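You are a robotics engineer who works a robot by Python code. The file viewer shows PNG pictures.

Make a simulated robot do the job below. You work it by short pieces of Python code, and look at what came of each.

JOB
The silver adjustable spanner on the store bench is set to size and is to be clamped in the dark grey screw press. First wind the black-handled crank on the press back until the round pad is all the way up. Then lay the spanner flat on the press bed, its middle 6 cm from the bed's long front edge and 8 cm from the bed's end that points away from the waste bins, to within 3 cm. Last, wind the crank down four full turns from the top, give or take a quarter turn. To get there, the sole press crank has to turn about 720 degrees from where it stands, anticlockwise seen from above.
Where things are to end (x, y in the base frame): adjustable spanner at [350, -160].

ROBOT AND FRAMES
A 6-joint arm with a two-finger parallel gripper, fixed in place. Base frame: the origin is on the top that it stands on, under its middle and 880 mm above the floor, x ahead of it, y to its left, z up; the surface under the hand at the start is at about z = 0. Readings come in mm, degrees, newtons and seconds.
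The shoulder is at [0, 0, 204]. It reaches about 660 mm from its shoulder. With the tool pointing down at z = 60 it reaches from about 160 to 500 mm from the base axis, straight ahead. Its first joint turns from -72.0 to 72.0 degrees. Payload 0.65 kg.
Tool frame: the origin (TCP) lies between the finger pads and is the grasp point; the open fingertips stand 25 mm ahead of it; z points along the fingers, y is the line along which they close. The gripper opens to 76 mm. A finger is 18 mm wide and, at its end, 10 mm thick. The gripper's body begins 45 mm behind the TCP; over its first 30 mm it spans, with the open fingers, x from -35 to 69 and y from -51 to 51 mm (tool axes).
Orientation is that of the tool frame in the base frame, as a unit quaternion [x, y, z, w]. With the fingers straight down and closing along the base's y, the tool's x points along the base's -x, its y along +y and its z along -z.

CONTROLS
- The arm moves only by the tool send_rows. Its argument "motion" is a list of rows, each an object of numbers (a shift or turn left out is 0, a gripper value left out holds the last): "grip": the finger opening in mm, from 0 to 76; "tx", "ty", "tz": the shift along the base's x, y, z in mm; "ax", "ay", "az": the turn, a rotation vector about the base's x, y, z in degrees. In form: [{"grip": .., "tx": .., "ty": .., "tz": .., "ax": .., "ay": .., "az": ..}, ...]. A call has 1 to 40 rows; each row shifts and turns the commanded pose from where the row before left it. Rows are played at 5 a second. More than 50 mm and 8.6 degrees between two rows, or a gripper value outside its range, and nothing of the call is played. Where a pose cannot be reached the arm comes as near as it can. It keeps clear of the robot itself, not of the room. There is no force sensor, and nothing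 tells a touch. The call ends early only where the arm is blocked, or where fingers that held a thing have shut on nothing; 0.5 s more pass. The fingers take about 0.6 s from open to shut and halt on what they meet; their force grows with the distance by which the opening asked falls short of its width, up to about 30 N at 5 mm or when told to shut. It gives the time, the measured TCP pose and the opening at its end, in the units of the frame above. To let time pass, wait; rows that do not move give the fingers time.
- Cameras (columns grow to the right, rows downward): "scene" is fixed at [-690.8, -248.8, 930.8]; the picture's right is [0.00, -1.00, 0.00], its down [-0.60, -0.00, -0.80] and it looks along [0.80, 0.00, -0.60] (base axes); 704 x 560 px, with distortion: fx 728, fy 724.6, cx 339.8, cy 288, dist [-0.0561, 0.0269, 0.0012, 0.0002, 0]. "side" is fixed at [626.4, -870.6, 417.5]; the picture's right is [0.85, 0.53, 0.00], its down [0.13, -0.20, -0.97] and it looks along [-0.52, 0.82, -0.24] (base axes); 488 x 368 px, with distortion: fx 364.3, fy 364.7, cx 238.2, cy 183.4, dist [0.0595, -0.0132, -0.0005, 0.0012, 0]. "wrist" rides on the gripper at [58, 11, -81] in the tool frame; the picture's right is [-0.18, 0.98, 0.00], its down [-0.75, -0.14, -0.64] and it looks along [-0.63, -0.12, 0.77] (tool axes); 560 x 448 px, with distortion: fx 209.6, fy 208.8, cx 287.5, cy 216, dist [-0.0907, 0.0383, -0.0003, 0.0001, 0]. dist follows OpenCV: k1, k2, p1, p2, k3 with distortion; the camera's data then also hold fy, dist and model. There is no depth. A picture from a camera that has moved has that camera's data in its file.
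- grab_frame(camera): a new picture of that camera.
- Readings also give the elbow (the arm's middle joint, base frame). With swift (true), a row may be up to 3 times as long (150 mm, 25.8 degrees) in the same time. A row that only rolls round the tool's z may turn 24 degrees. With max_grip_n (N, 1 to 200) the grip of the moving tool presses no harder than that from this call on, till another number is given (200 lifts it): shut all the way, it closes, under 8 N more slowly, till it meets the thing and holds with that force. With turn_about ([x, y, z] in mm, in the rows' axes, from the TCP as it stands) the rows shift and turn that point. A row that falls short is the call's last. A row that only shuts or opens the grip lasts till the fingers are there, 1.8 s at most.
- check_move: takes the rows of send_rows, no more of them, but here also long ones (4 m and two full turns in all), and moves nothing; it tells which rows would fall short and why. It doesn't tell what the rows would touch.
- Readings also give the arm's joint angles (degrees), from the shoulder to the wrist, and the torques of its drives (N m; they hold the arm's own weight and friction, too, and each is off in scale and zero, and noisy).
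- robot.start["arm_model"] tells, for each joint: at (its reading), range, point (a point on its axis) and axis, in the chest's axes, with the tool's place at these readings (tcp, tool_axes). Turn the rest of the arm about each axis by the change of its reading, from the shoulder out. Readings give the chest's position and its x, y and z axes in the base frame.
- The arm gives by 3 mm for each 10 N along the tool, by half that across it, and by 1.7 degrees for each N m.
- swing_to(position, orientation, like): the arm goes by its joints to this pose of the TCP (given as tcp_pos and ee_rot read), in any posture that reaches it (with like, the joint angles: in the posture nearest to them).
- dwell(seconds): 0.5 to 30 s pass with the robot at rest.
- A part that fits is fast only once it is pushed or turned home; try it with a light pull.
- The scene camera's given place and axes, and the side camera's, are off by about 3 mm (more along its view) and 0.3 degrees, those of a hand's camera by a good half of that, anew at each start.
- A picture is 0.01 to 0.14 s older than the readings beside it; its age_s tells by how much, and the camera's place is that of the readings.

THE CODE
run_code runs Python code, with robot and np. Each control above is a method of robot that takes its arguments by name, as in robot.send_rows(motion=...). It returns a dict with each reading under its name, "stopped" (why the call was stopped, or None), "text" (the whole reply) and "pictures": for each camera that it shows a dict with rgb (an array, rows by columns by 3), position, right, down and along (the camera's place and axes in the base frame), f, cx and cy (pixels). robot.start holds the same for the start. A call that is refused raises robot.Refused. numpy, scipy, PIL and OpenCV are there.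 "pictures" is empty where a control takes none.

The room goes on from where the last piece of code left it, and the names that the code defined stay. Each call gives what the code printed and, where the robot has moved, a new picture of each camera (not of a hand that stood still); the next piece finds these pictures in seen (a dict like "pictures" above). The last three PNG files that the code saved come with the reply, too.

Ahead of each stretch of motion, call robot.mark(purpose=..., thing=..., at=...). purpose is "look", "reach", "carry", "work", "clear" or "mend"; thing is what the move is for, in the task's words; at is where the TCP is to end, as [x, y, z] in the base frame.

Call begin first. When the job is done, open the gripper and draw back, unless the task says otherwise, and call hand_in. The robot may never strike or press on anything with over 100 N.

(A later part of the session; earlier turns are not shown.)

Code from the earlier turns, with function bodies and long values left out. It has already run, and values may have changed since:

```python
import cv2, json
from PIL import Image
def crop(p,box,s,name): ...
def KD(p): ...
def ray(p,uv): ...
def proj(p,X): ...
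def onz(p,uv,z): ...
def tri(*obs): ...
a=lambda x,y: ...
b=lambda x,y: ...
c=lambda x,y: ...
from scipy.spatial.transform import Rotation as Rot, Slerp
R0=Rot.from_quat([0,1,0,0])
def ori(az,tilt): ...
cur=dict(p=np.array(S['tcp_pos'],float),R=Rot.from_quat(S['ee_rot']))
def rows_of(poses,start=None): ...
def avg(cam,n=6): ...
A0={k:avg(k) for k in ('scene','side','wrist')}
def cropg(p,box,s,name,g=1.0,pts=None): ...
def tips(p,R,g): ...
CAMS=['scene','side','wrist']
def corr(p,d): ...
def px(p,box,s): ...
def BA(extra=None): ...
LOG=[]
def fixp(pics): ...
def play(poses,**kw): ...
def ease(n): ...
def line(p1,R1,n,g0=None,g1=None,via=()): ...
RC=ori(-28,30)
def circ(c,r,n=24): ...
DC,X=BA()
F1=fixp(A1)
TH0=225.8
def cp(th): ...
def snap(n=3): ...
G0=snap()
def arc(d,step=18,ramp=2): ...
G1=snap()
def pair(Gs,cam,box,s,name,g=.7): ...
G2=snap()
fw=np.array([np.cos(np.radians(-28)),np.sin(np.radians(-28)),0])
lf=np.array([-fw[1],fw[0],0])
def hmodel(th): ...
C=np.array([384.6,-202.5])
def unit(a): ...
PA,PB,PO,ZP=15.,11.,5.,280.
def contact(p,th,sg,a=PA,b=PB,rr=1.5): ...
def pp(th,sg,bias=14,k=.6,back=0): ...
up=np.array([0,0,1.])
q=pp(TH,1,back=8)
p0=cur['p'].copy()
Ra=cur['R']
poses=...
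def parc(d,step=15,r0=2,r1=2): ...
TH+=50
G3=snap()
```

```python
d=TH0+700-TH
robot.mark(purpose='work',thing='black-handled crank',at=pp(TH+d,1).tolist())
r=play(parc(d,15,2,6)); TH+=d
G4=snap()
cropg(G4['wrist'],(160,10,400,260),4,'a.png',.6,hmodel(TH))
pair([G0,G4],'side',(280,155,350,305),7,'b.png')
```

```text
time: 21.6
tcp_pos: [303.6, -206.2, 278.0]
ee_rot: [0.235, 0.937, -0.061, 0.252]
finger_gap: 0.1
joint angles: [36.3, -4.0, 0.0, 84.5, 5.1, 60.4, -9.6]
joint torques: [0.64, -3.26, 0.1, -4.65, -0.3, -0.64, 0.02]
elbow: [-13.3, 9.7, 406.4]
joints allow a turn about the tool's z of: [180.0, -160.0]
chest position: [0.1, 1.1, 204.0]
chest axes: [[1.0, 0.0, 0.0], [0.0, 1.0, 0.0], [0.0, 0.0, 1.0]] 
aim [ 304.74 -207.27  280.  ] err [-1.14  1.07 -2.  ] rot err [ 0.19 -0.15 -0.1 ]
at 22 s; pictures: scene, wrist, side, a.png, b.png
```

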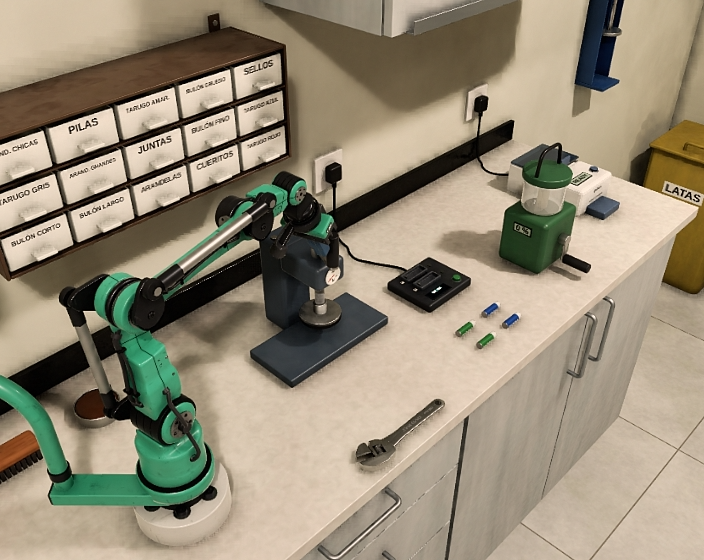

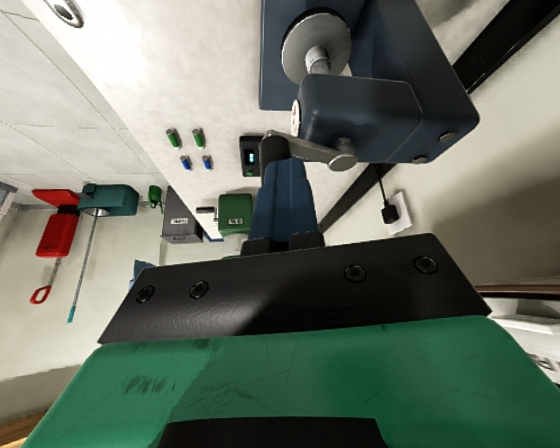

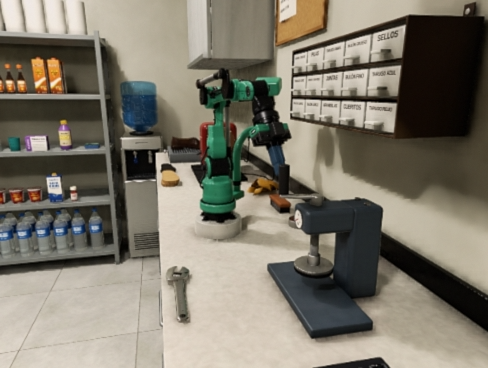

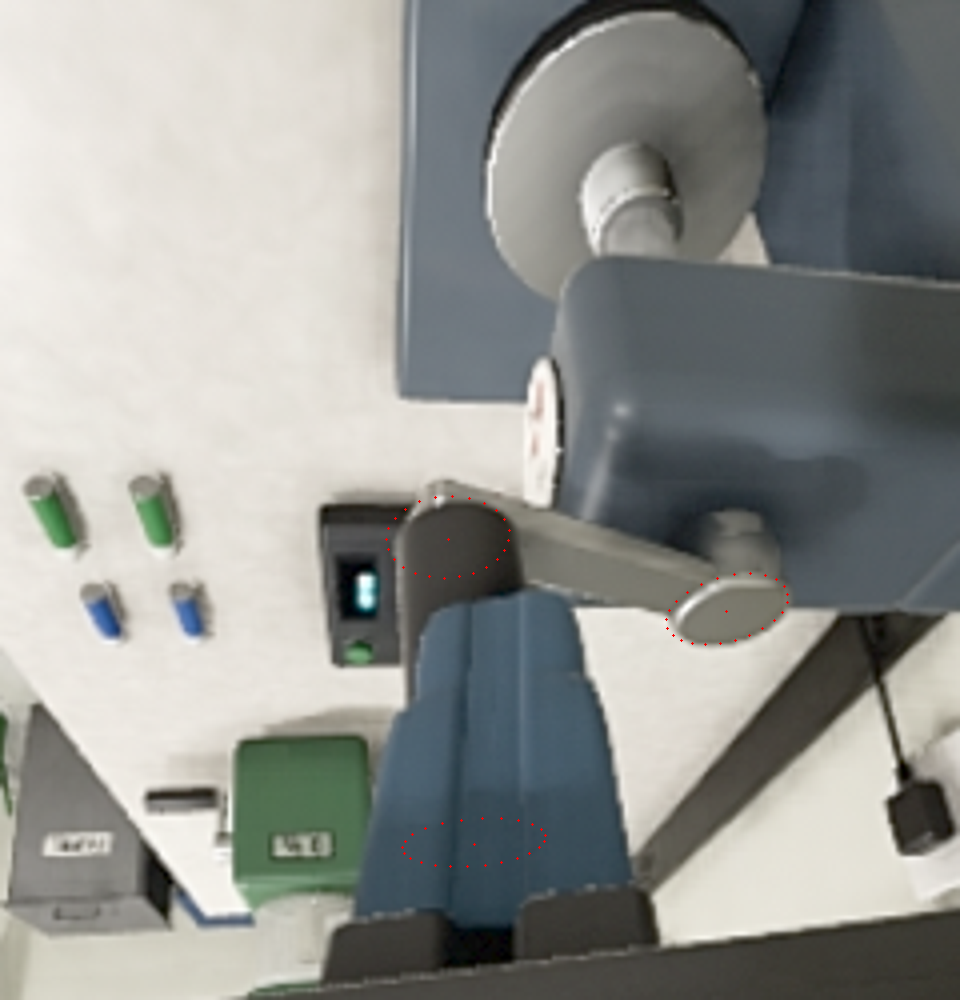

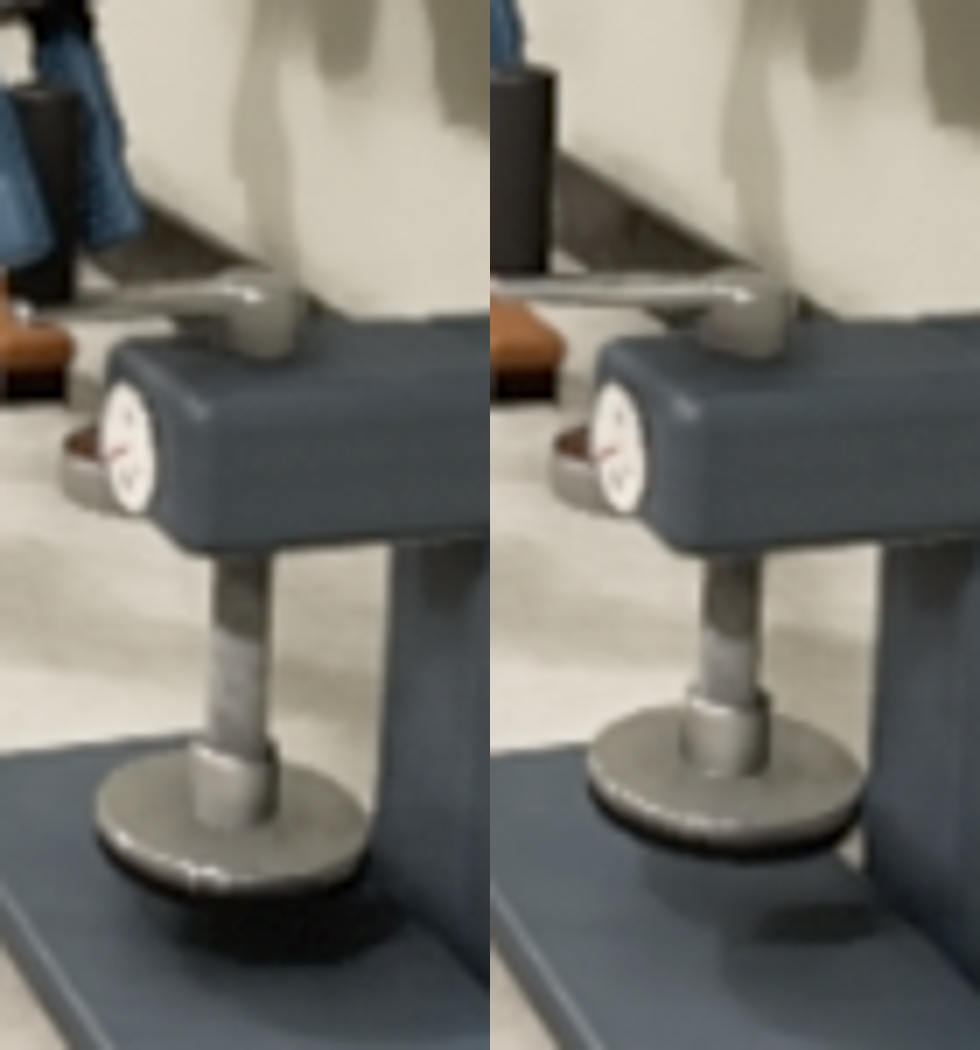

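```python
def quiet(poses,**kw):
    import io,contextlib
    with contextlib.redirect_stdout(io.StringIO()): r=play(poses,**kw)
    return r
robot.mark(purpose='work',thing='black-handled crank',at=pp(TH0+724,1).tolist())
for d,n in ((16,4),(8,3),(4,1),(4,1),(4,1)):
    r=quiet([(pp(TH+d*(i+1)/n,1),RC) for i in range(n)]); TH+=d
    tq=r['joint torques']; print(round(TH-TH0),tq,np.array(r['tcp_pos'])-pp(TH,1),r['stopped'])
    if r['stopped'] or tq[5]<-1.4: break
G5=snap()
cropg(G5['wrist'],(160,10,400,260),4,'a.png',.6,hmodel(TH0))
```

```text
716 [0.59, -3.98, 0.07, -4.59, -0.11, -0.52, -0.01] [-1.09  0.5   0.2 ] None
724 [2.78, -0.3, -0.04, -4.78, -0.68, -3.47, 0.06] [-3.83  3.05 -0.8 ] None
at 24 s; pictures: scene, wrist, side, a.png
```

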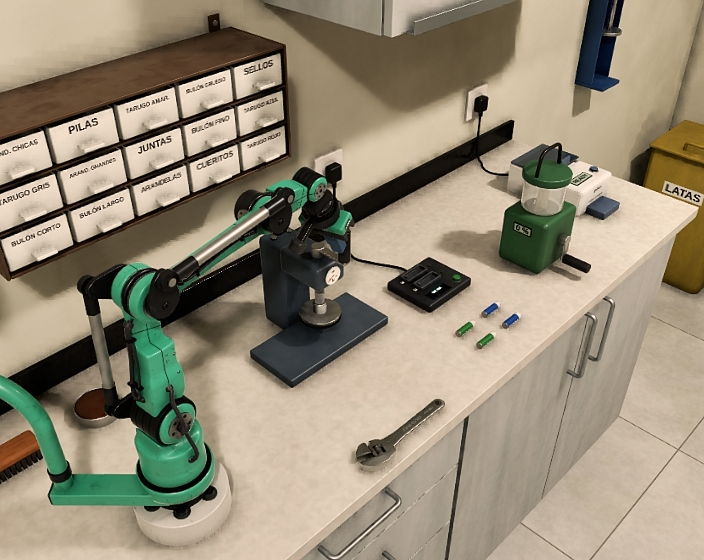

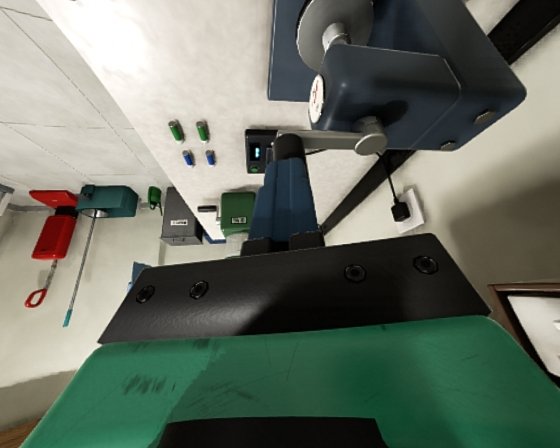

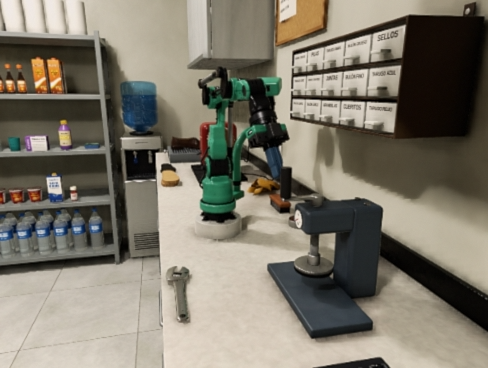

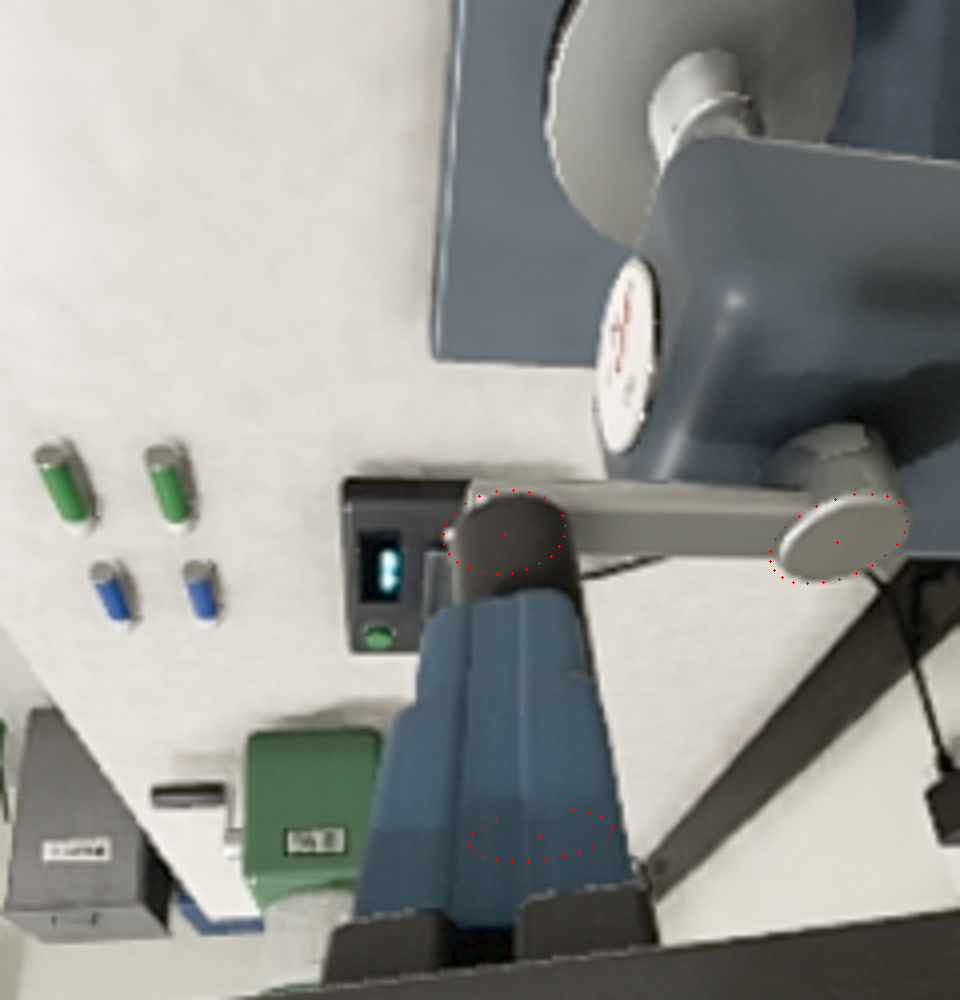

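```python
def rect(p,o,ang,z,ur,vr,s=4,g=.8):
    U=unit(ang);V=unit(ang+90)
    us=np.arange(ur[0],ur[1],1/s); vs=np.arange(vr[1],vr[0],-1/s)
    uu,vv=np.meshgrid(us,vs); Pn=np.array([o[0],o[1],z])+uu[...,None]*U+vv[...,None]*V
    m=proj(p,Pn.reshape(-1,3)).reshape(*uu.shape,2).astype(np.float32)
    im=cv2.remap((255*(p['rgb']/255.)**g).astype(np.uint8),m[...,0],m[...,1],cv2.INTER_CUBIC)
    for u in range(int(np.ceil(ur[0]/10))*10,ur[1],10):
        for v in range(int(np.ceil(vr[0]/10))*10,vr[1],10):
            cv2.circle(im,(int((u-ur[0])*s),int((vr[1]-v)*s)),2 if (u%50==0 and v%50==0) else 1,(255,0,0) if u and v else (0,0,255),-1)
    return im
F0=fixp(A0)
O=np.array([140,-347.])
Image.fromarray(np.vstack([rect(F0[k],O,-45,9,(-130,130),(-45,45)) for k in CAMS])).save('a.png')
def padm(z): return np.vstack([circ([C[0],C[1],z],40,40),circ([C[0],C[1],z-13],39,40)])
cropg(G5['side'],(270,230,360,300),11,'b.png',.5,padm(69.3))
cropg(G5['scene'],(280,280,360,345),12,'c.png',.5,padm(69.3))
```

```text
at 24 s; pictures: a.png, b.png, c.png
```

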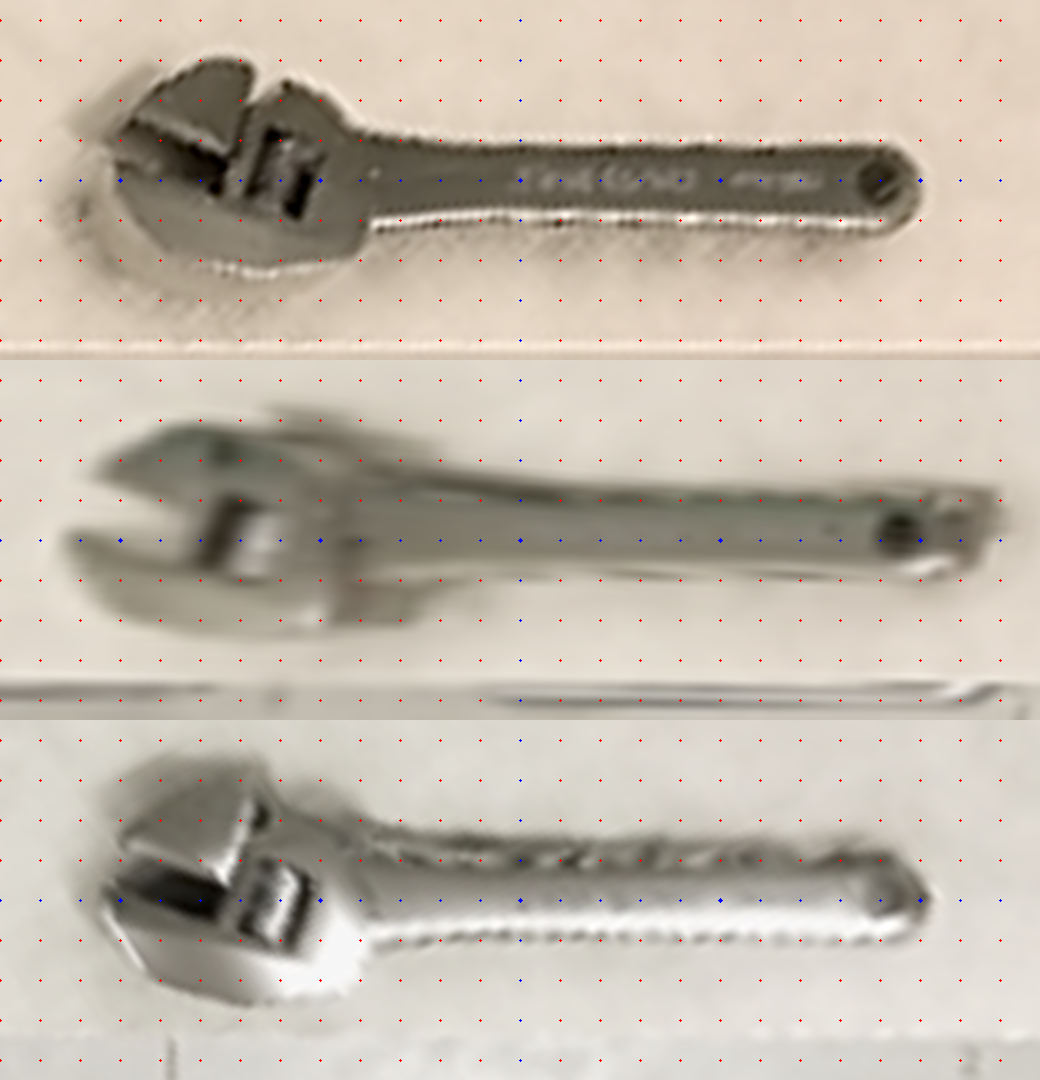

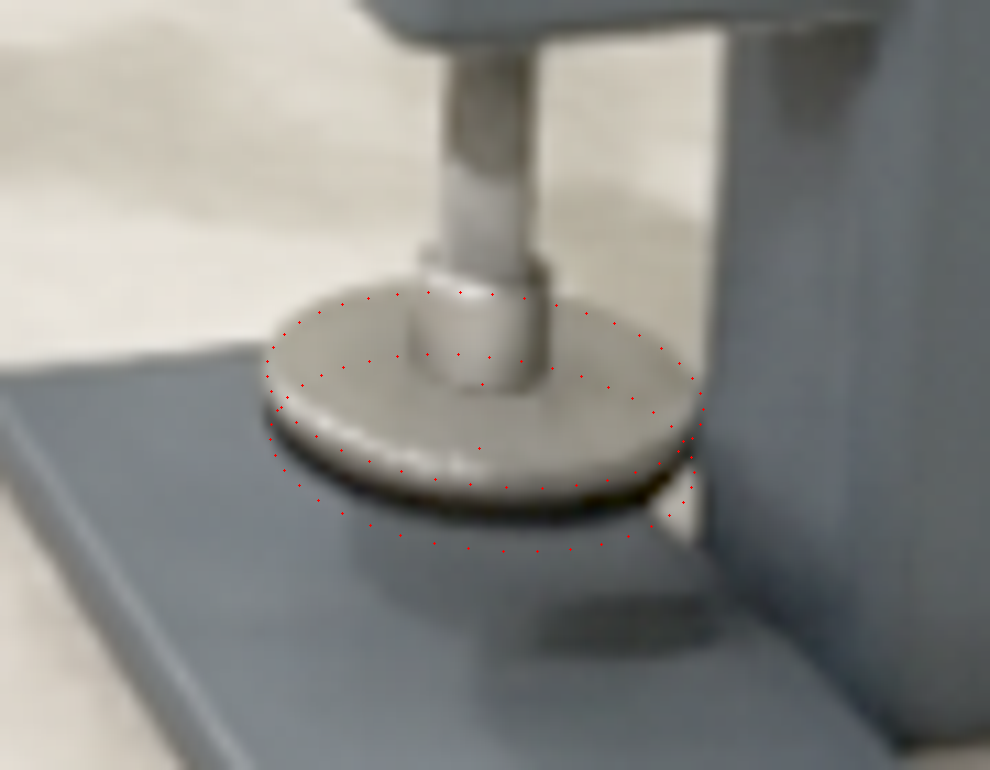

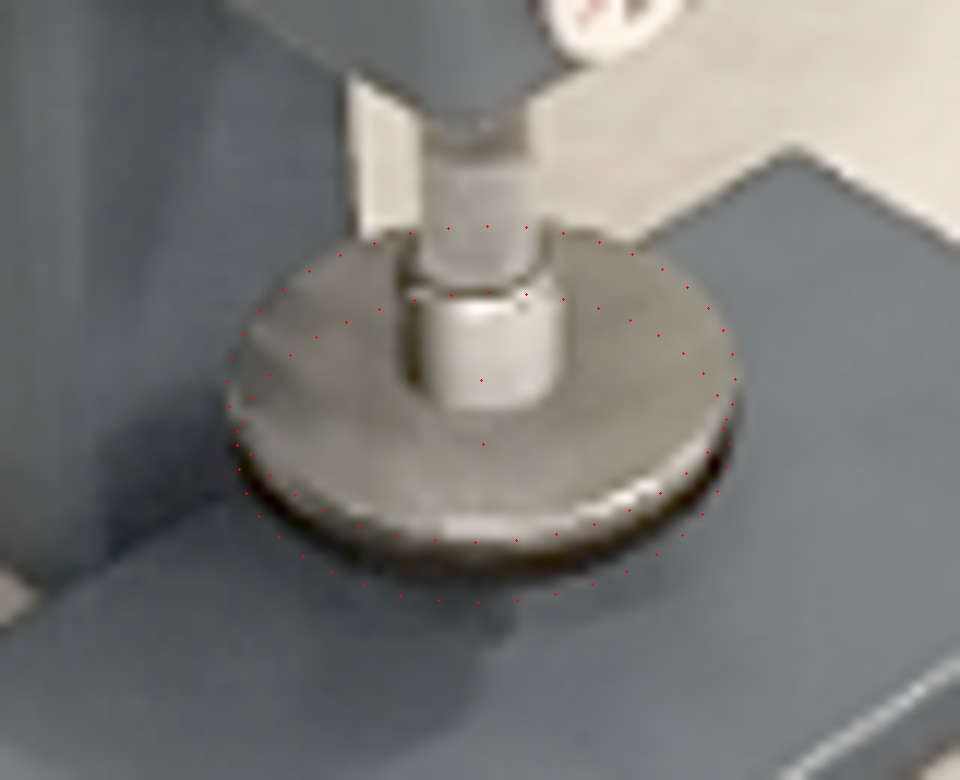

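```python
from scipy.ndimage import map_coordinates
def lum(p): return (p['rgb'].astype(float)/255).mean(2)
def zprof(p,rad,zs,span=35):
    v=p['position'][:2]-C; a0=np.degrees(np.arctan2(v[1],v[0])); L=lum(p); out=[]
    for z in zs:
        Pn=np.array([[C[0],C[1],z]+rad*unit(a0+a) for a in np.linspace(-span,span,31)]); uv=proj(p,Pn)
        out.append(map_coordinates(L,[uv[:,1],uv[:,0]],order=3,mode='nearest').mean())
    return np.array(out)
import matplotlib; matplotlib.use('Agg'); import matplotlib.pyplot as plt
fig,ax=plt.subplots(3,1,figsize=(11,12))
zs=np.arange(25,85,.5)
for i,cam in enumerate(CAMS):
    for G,t in ((F0,0),(G2,240),(G3,290),(G4,698),(G5,720)):
        if cam=='wrist' and t==720: continue
        p=G[cam]; el=np.degrees(np.arctan2(p['position'][2]-55,np.linalg.norm(p['position'][:2]-C)-40))
        ax[i].plot(zs+(720-t)/360*8,zprof(p,40,zs),label=f'{cam} {t} el {el:.0f}')
    ax[i].legend();ax[i].set_xticks(range(44,84,2));ax[i].grid();ax[i].set_xlim(44,82)
plt.tight_layout();plt.savefig('a.png',dpi=90)
```

```text
Traceback (most recent call last):
  File "code20", line 10, in <module>
    import matplotlib; matplotlib.use('Agg'); import matplotlib.pyplot as plt
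    ^^^^^^^^^^^^^^^^^
ModuleNotFoundError: No module named 'matplotlib'
at 24 s; pictures: none, as the robot has not moved
```

```python
from scipy.signal import find_peaks
zs=np.arange(30,85,.1)
for cam in CAMS:
    for G,t in ((F0,0),(G2,240),(G3,290),(G4,698),(G5,720)):
        if cam=='wrist' and t==720: continue
        p=G[cam]; el=np.degrees(np.arctan2(p['position'][2]-55,np.linalg.norm(p['position'][:2]-C)-40))
        pr=zprof(p,40,zs,25); g=np.gradient(pr,zs)
        pk=find_peaks(np.abs(g),height=.012)[0]
        print(cam,t,round(el),[(round(zs[i],1),round(g[i],3)) for i in pk])
cropg(F0['side'],(160,260,200,295),24,'a.png',1)
cropg(F0['scene'],(350,430,405,478),18,'b.png',1)
cropg(F0['wrist'],(212,36,264,92),18,'c.png',1)
```

```text
scene 0 40 [(np.float64(54.5), np.float64(0.123)), (np.float64(58.0), np.float64(-0.076)), (np.float64(60.9), np.float64(0.013)), (np.float64(76.6), np.float64(-0.017)), (np.float64(79.9), np.float64(0.051))]
scene 240 40 [(np.float64(54.8), np.float64(0.033)), (np.float64(59.6), np.float64(0.205)), (np.float64(62.8), np.float64(-0.143)), (np.float64(65.7), np.float64(0.026)), (np.float64(84.5), np.float64(0.017))]
scene 290 40 [(np.float64(57.0), np.float64(0.043)), (np.float64(60.8), np.float64(0.143)), (np.float64(64.2), np.float64(-0.11)), (np.float64(67.3), np.float64(0.025))]
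scene 698 40 [(np.float64(59.0), np.float64(-0.022)), (np.float64(65.3), np.float64(0.021)), (np.float64(69.6), np.float64(0.13)), (np.float64(73.7), np.float64(-0.066))]
scene 720 40 [(np.float64(59.5), np.float64(-0.024)), (np.float64(69.9), np.float64(0.124)), (np.float64(73.9), np.float64(-0.067)), (np.float64(77.1), np.float64(0.013))]
side 0 28 [(np.float64(54.6), np.float64(0.097)), (np.float64(58.1), np.float64(-0.044))]
side 240 28 [(np.float64(50.0), np.float64(-0.014)), (np.float64(60.4), np.float64(0.075)), (np.float64(64.0), np.float64(-0.025)), (np.float64(75.9), np.float64(-0.019))]
side 290 28 [(np.float64(50.8), np.float64(-0.015)), (np.float64(60.8), np.float64(0.074)), (np.float64(65.1), np.float64(-0.026))]
side 698 28 [(np.float64(60.1), np.float64(-0.04)), (np.float64(70.0), np.float64(0.069)), (np.float64(74.1), np.float64(-0.026))]
side 720 28 [(np.float64(60.8), np.float64(-0.04)), (np.float64(70.4), np.float64(0.067)), (np.float64(74.3), np.float64(-0.026))]
wrist 0 58 [(np.float64(44.0), np.float64(-0.02)), (np.float64(53.4), np.float64(0.061)), (np.float64(61.6), np.float64(-0.018))]
wrist 240 64 [(np.float64(50.0), np.float64(-0.026)), (np.float64(61.3), np.float64(0.254)), (np.float64(63.7), np.float64(-0.036))]
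wrist 290 63 [(np.float64(50.7), np.float64(-0.028)), (np.float64(61.8), np.float64(0.225)), (np.float64(64.5), np.float64(-0.065))]
wrist 698 65 [(np.float64(64.4), np.float64(-0.053)), (np.float64(69.8), np.float64(0.013)), (np.float64(75.2), np.float64(0.228)), (np.float64(78.2), np.float64(-0.126))]
at 24 s; pictures: a.png, b.png, c.png
```

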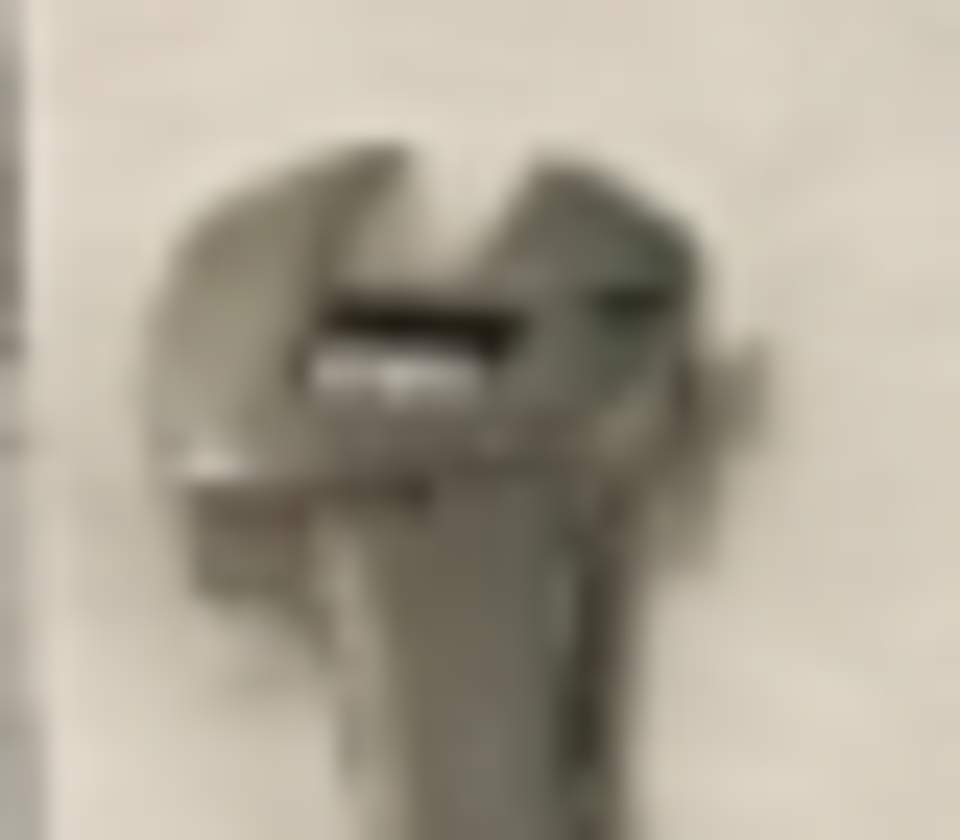

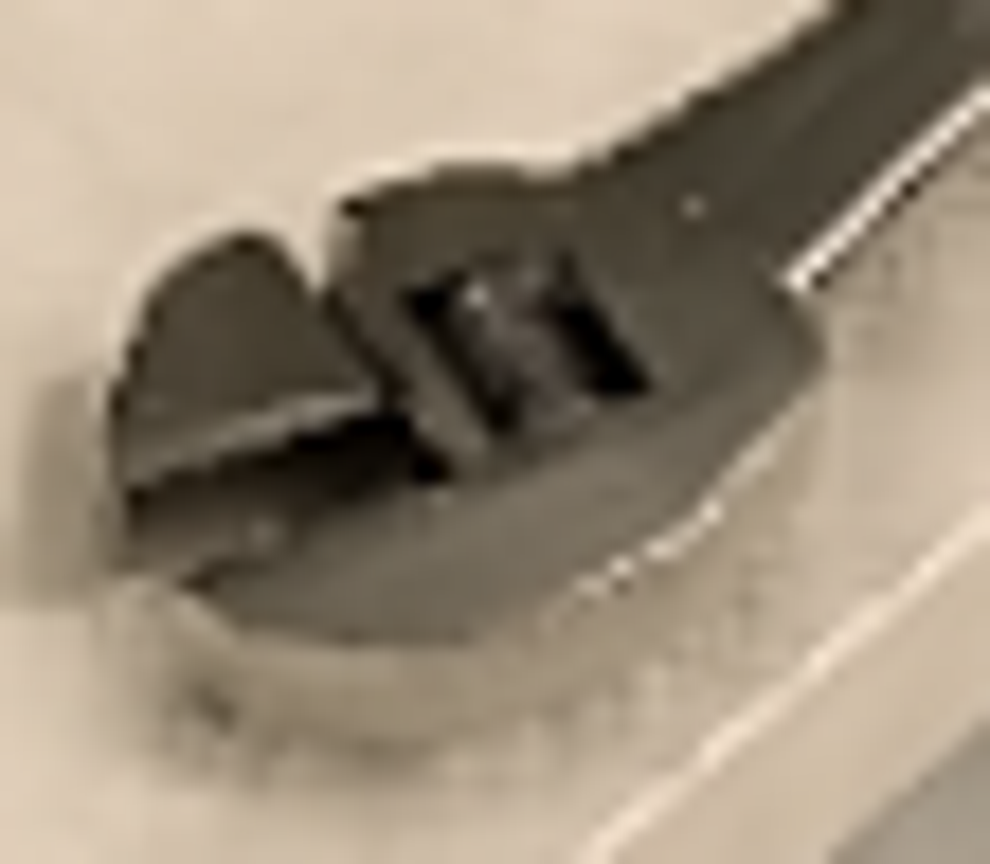

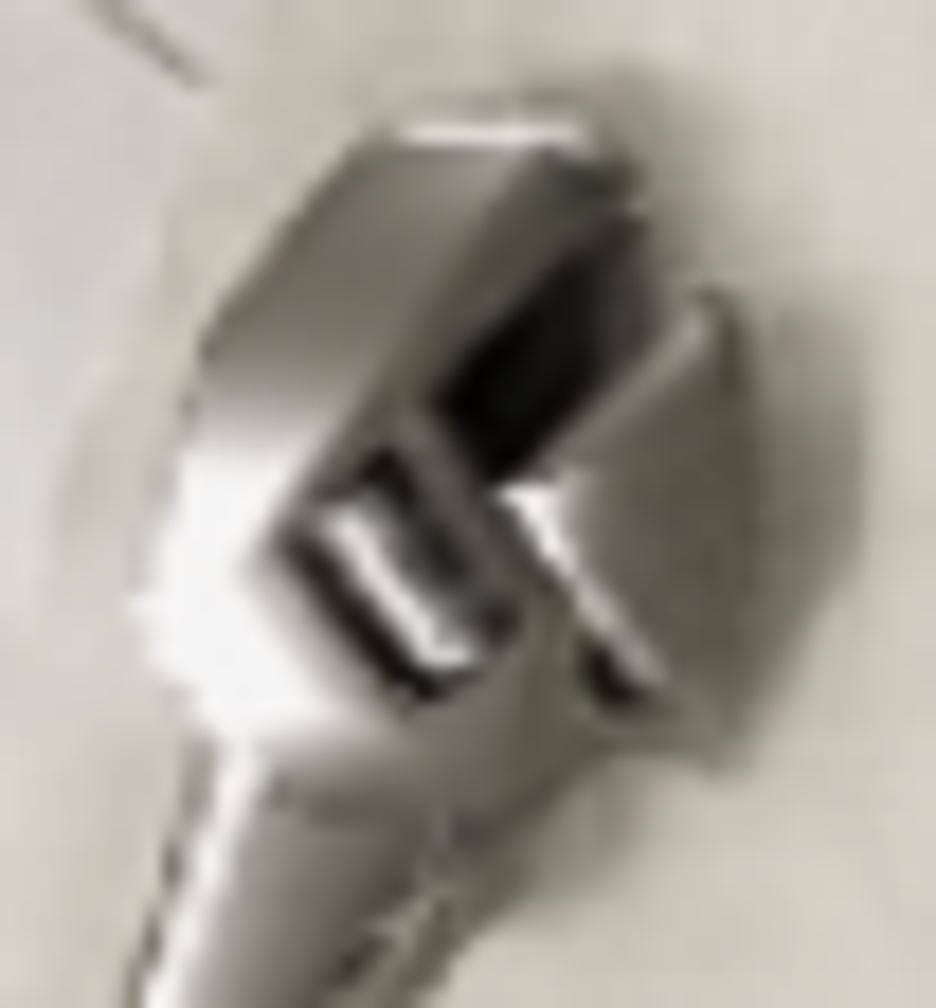

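```python
U=unit(-45);V=unit(45)
def ori2(yaw,tv):
    return Rot.from_rotvec(np.cross(tv,up),degrees=True)*Rot.from_euler('z',yaw,degrees=True)*R0
print((ori2(-28,30*fw)*RC.inv()).magnitude())
def trap(n,r0=2,r1=2):
    wgt=np.minimum(1,np.minimum(np.arange(1,n+1)/(r0+1),np.arange(n,0,-1)/(r1+1))); return np.cumsum(wgt)/wgt.sum()
def bez(pts,s):
    from math import comb
    m=len(pts)-1; return sum(comb(m,i)*s**i*(1-s)**(m-i)*np.array(pts[i],float) for i in range(m+1))
RG=ori2(-225,-10*U); RP=ori2(-45,10*U)
tipG=np.array([140,-347,2.7])+15*U; PG=tipG-RG.apply([0,0,25]); preG=PG-RG.apply([0,0,60])
p1=cur['p']-10*unit(-44)
go=[(p1,RC,0)]+[(bez([p1,p1+[-110,-10,5],preG+[10,0,130],preG],s),ori2(-28-197*s,30*fw*(1-s)-10*U*s),42*min(1,max(0,(s-.2)/.4))) for s in trap(26,1,2)]
print(robot.check_move(motion=rows_of(go+[(PG,RG)]))['text'])
print(max(np.linalg.norm([q['ax'],q['ay'],q['az']]) for q in rows_of(go)))
print(np.array([g[0] for g in go])[::3],PG)
```

```text
7.28583859910259e-17
every row is in reach
8.23303285551564
[[ 307.63 -231.5   280.  ]
 [ 276.5  -237.94  279.24]
 [ 245.41 -253.1   272.38]
 [ 220.47 -273.84  259.14]
 [ 200.96 -297.47  239.66]
 [ 186.12 -321.33  214.07]
 [ 175.24 -342.72  182.51]
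 [ 167.56 -358.98  145.12]
 [ 162.36 -367.43  102.02]] [ 153.68 -360.68   27.32]
at 24 s; pictures: scene, wrist, side
```

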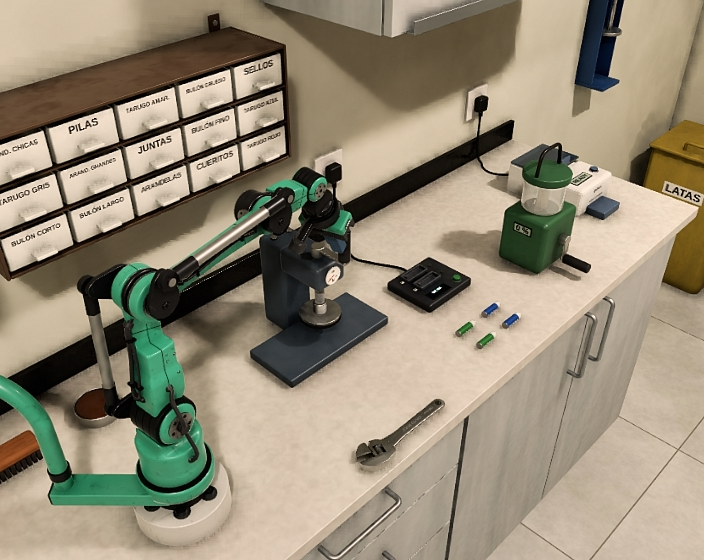

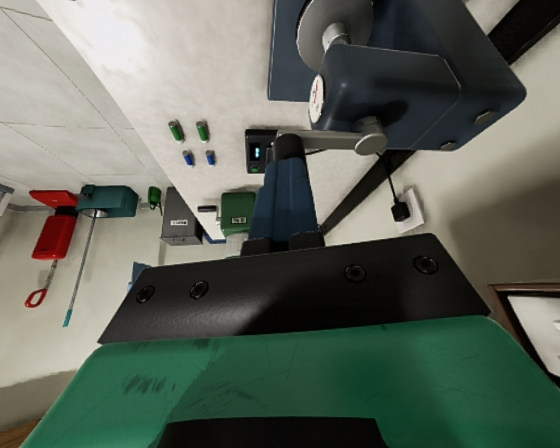

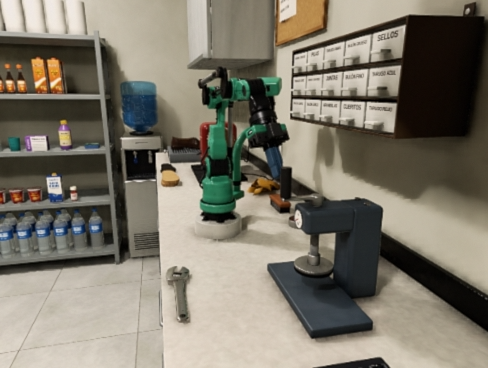

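```python
robot.mark(purpose='reach',thing='adjustable spanner',at=PG.tolist())
r=play(go)
G6=snap()
Image.fromarray(np.vstack([rect(G6['wrist'],O,-45,z,(-130,130),(-45,45)) for z in (9,14)]+[rect(F0['scene'],O,-45,14,(-130,130),(-45,45))])).save('a.png')
cropg(G6['wrist'],(190,0,390,260),4,'b.png',.8,tips(PG,RG,42))
```

```text
time: 29.4
tcp_pos: [160.9, -369.1, 84.8]
ee_rot: [0.92, -0.382, -0.081, -0.033]
finger_gap: 41.1
joint angles: [65.0, 48.4, 0.0, 116.2, -3.5, 99.4, 159.9]
joint torques: [0.15, -7.19, 0.01, -4.34, 0.03, 0.04, 0.07]
elbow: [63.1, -137.8, 337.2]
joints allow a turn about the tool's z of: [10.0, -330.0]
chest position: [0.1, 1.1, 204.0]
chest axes: [[1.0, 0.0, 0.0], [0.0, 1.0, 0.0], [0.0, 0.0, 1.0]] 
aim [ 161.04 -368.04   86.41] err [-0.14 -1.06 -1.61] rot err [-0.02  0.07 -0.09]
at 29 s; pictures: scene, wrist, side, a.png, b.png
```

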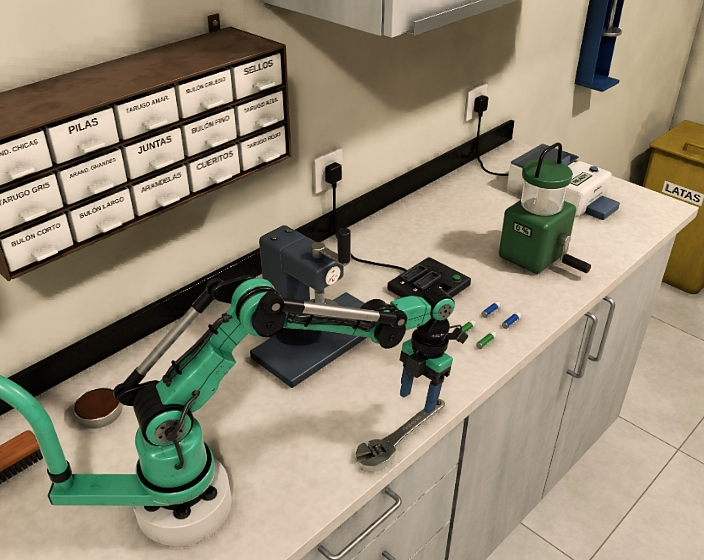

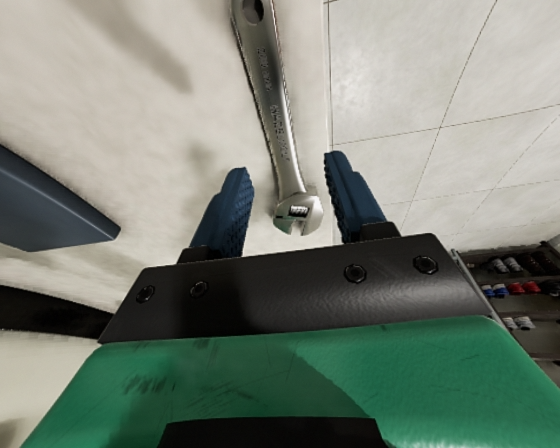

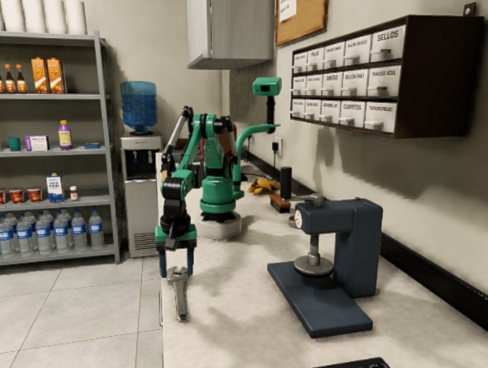

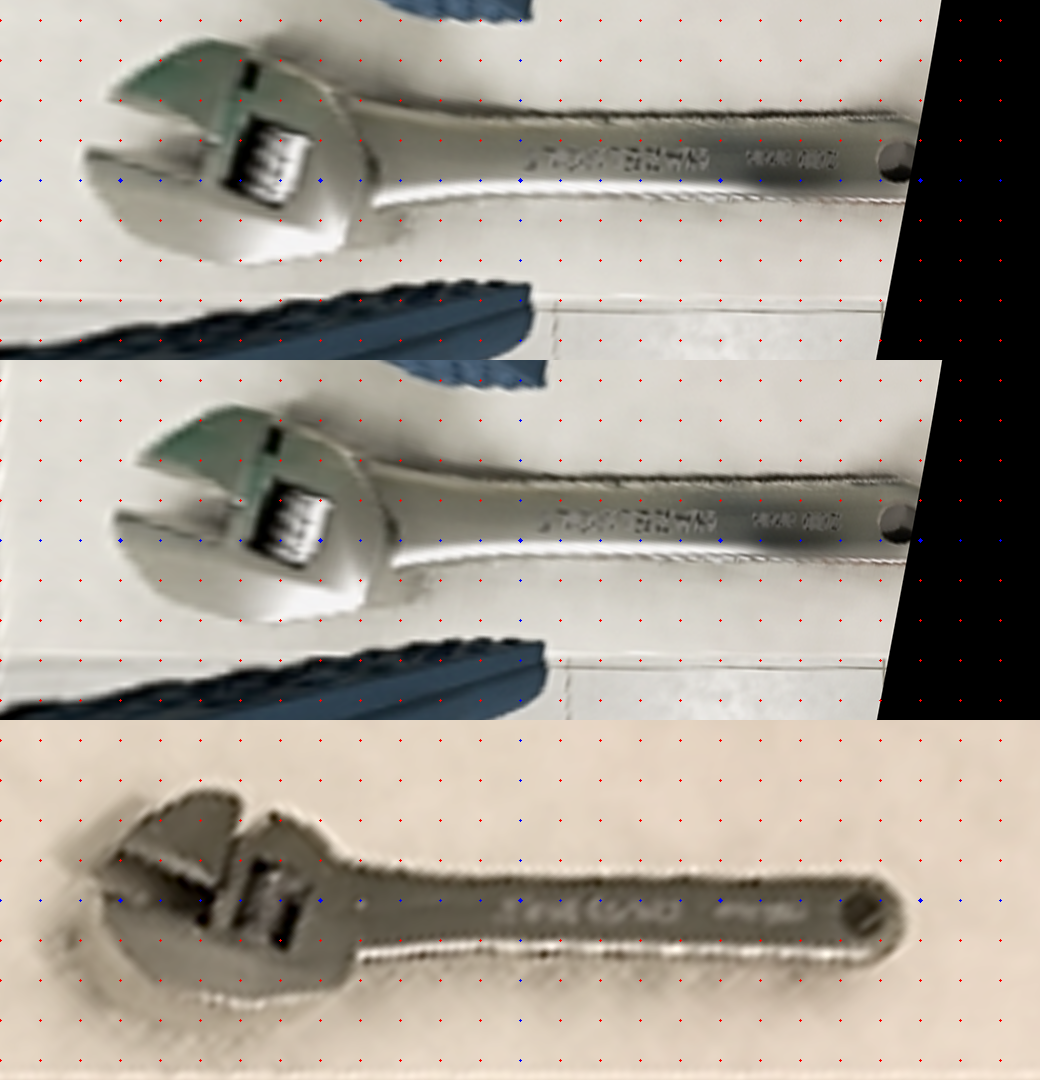

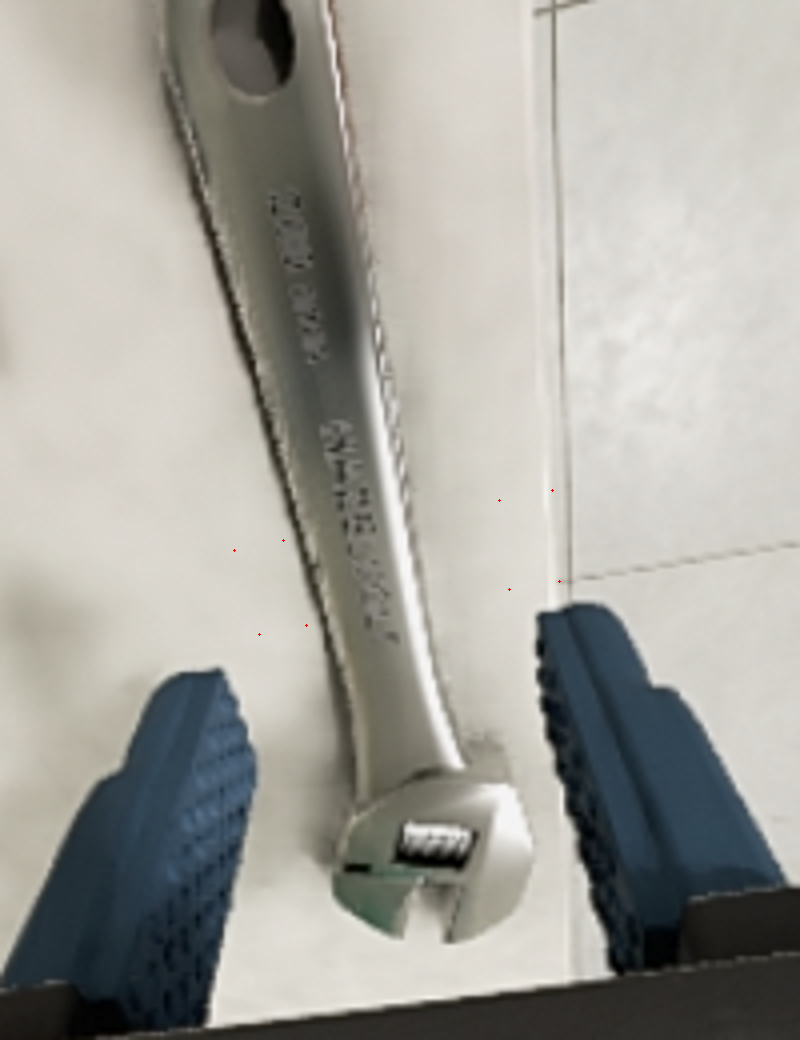

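```python
pm=np.array(r['tcp_pos']);Rm=Rot.from_quat(r['ee_rot'])
T=tips(pm,Rm,41.1)
cropg(G6['side'],(145,235,215,330),11,'a.png',.8,T)
cropg(G6['scene'],(385,360,455,440),12,'b.png',.8,T)
cropg(G6['wrist'],(200,130,380,260),5,'c.png',.8,T)
print(Rm.inv().apply(G6['wrist']['position']-pm))
for G,rr in ((F1,LOG[0]),(G0,LOG[1]),(G1,LOG[2])):
    print(Rot.from_quat(rr['ee_rot']).inv().apply(G['wrist']['position']-rr['tcp_pos']))
print(proj(G6['wrist'],X['FL']))
```

```text
[ 58.4    8.4  -79.96]
[ 56.99  10.36 -79.87]
[ 57.49   8.5  -78.7 ]
[ 56.29   9.48 -80.9 ]
[[121.4  238.29]]
at 29 s; pictures: a.png, b.png, c.png
```

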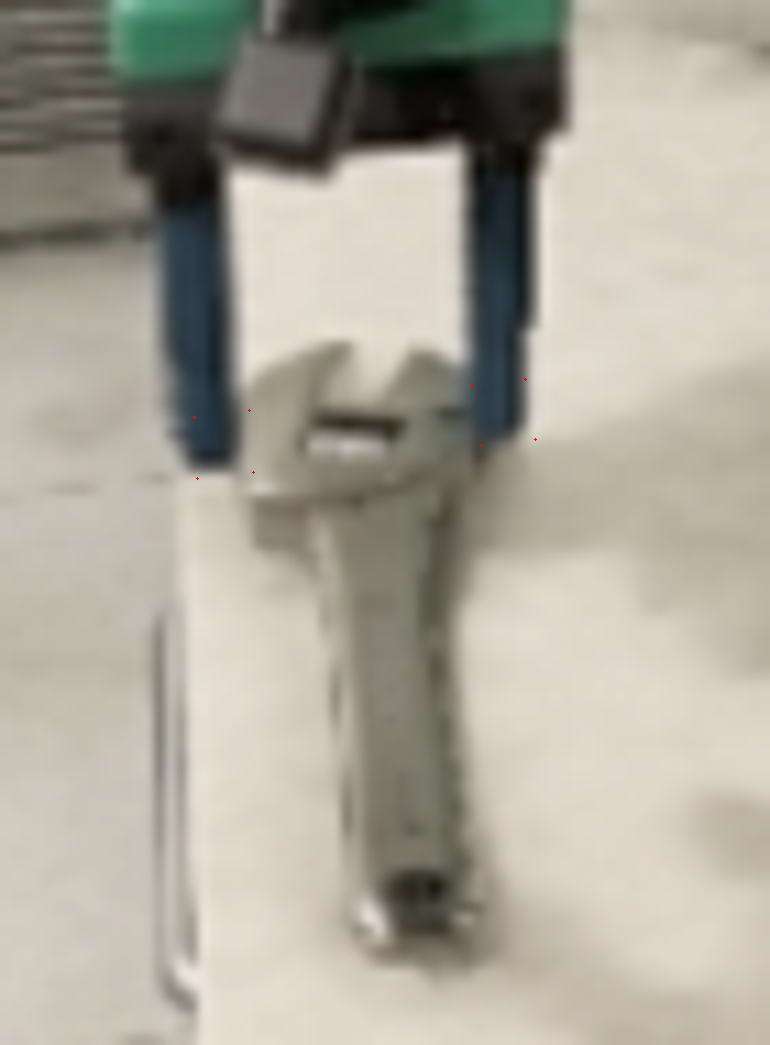

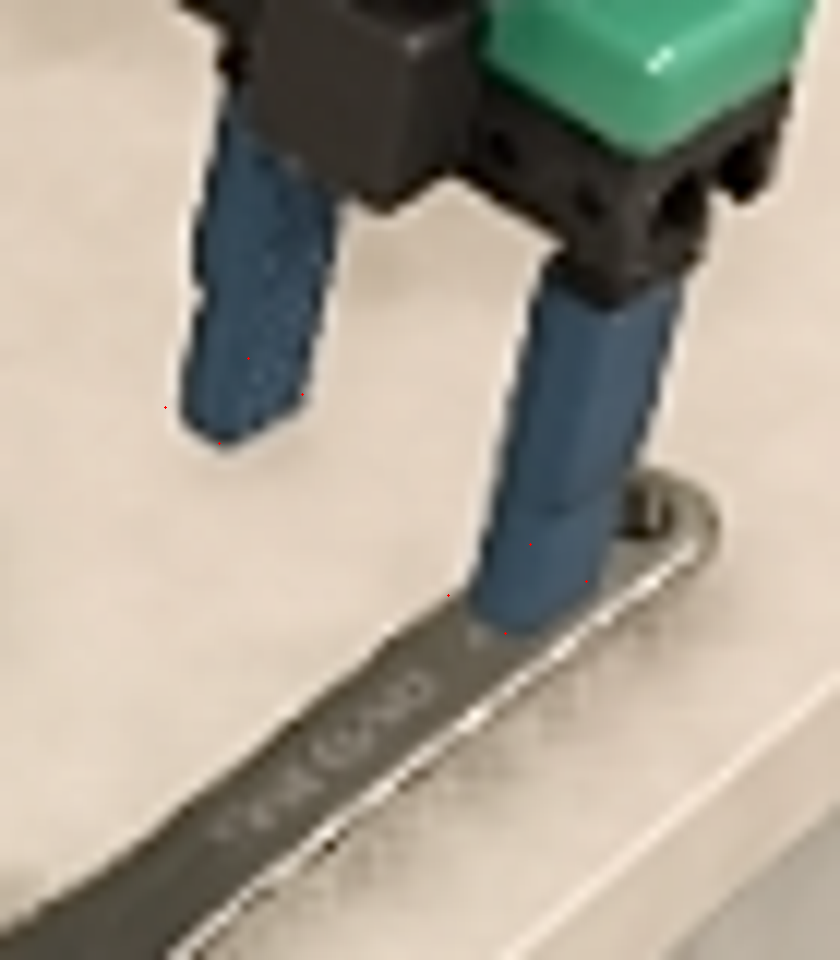

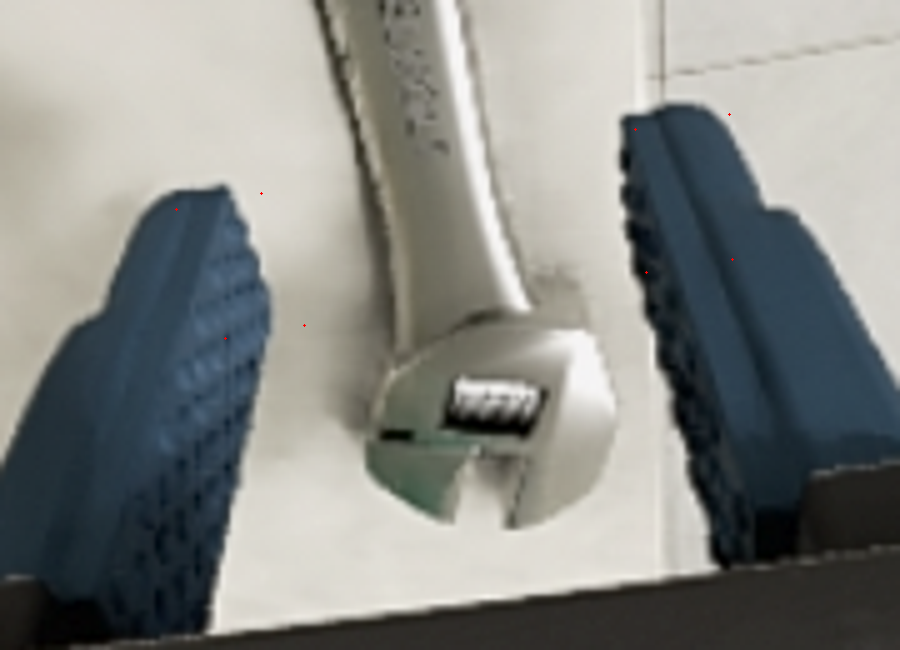

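```python
PG=PG+3.2*V+[0,0,.5]
robot.mark(purpose='reach',thing='adjustable spanner',at=PG.tolist())
r=play(line(PG,RG,6,42,42)+[(PG,RG,0)])
G7=snap()
cropg(G7['side'],(145,245,215,330),11,'a.png',.8)
cropg(G7['scene'],(345,380,455,480),9,'b.png',.8)
```

```text
time: 31.7
tcp_pos: [155.4, -358.4, 26.6]
ee_rot: [0.92, -0.381, -0.081, -0.033]
finger_gap: 20.7
joint angles: [65.0, 55.0, 0.0, 129.9, -3.5, 99.4, 159.7]
joint torques: [-0.07, -7.07, 0.14, -3.53, -0.09, 0.13, 0.01]
elbow: [69.4, -149.3, 319.5]
joints allow a turn about the tool's z of: [10.0, -330.0]
chest position: [0.1, 1.1, 204.0]
chest axes: [[1.0, 0.0, 0.0], [0.0, 1.0, 0.0], [0.0, 0.0, 1.0]] 
aim [ 155.94 -358.41   27.82] err [-0.54  0.01 -1.22] rot err [-0.01  0.07  0.01]
at 32 s; pictures: scene, wrist, side, a.png, b.png
```

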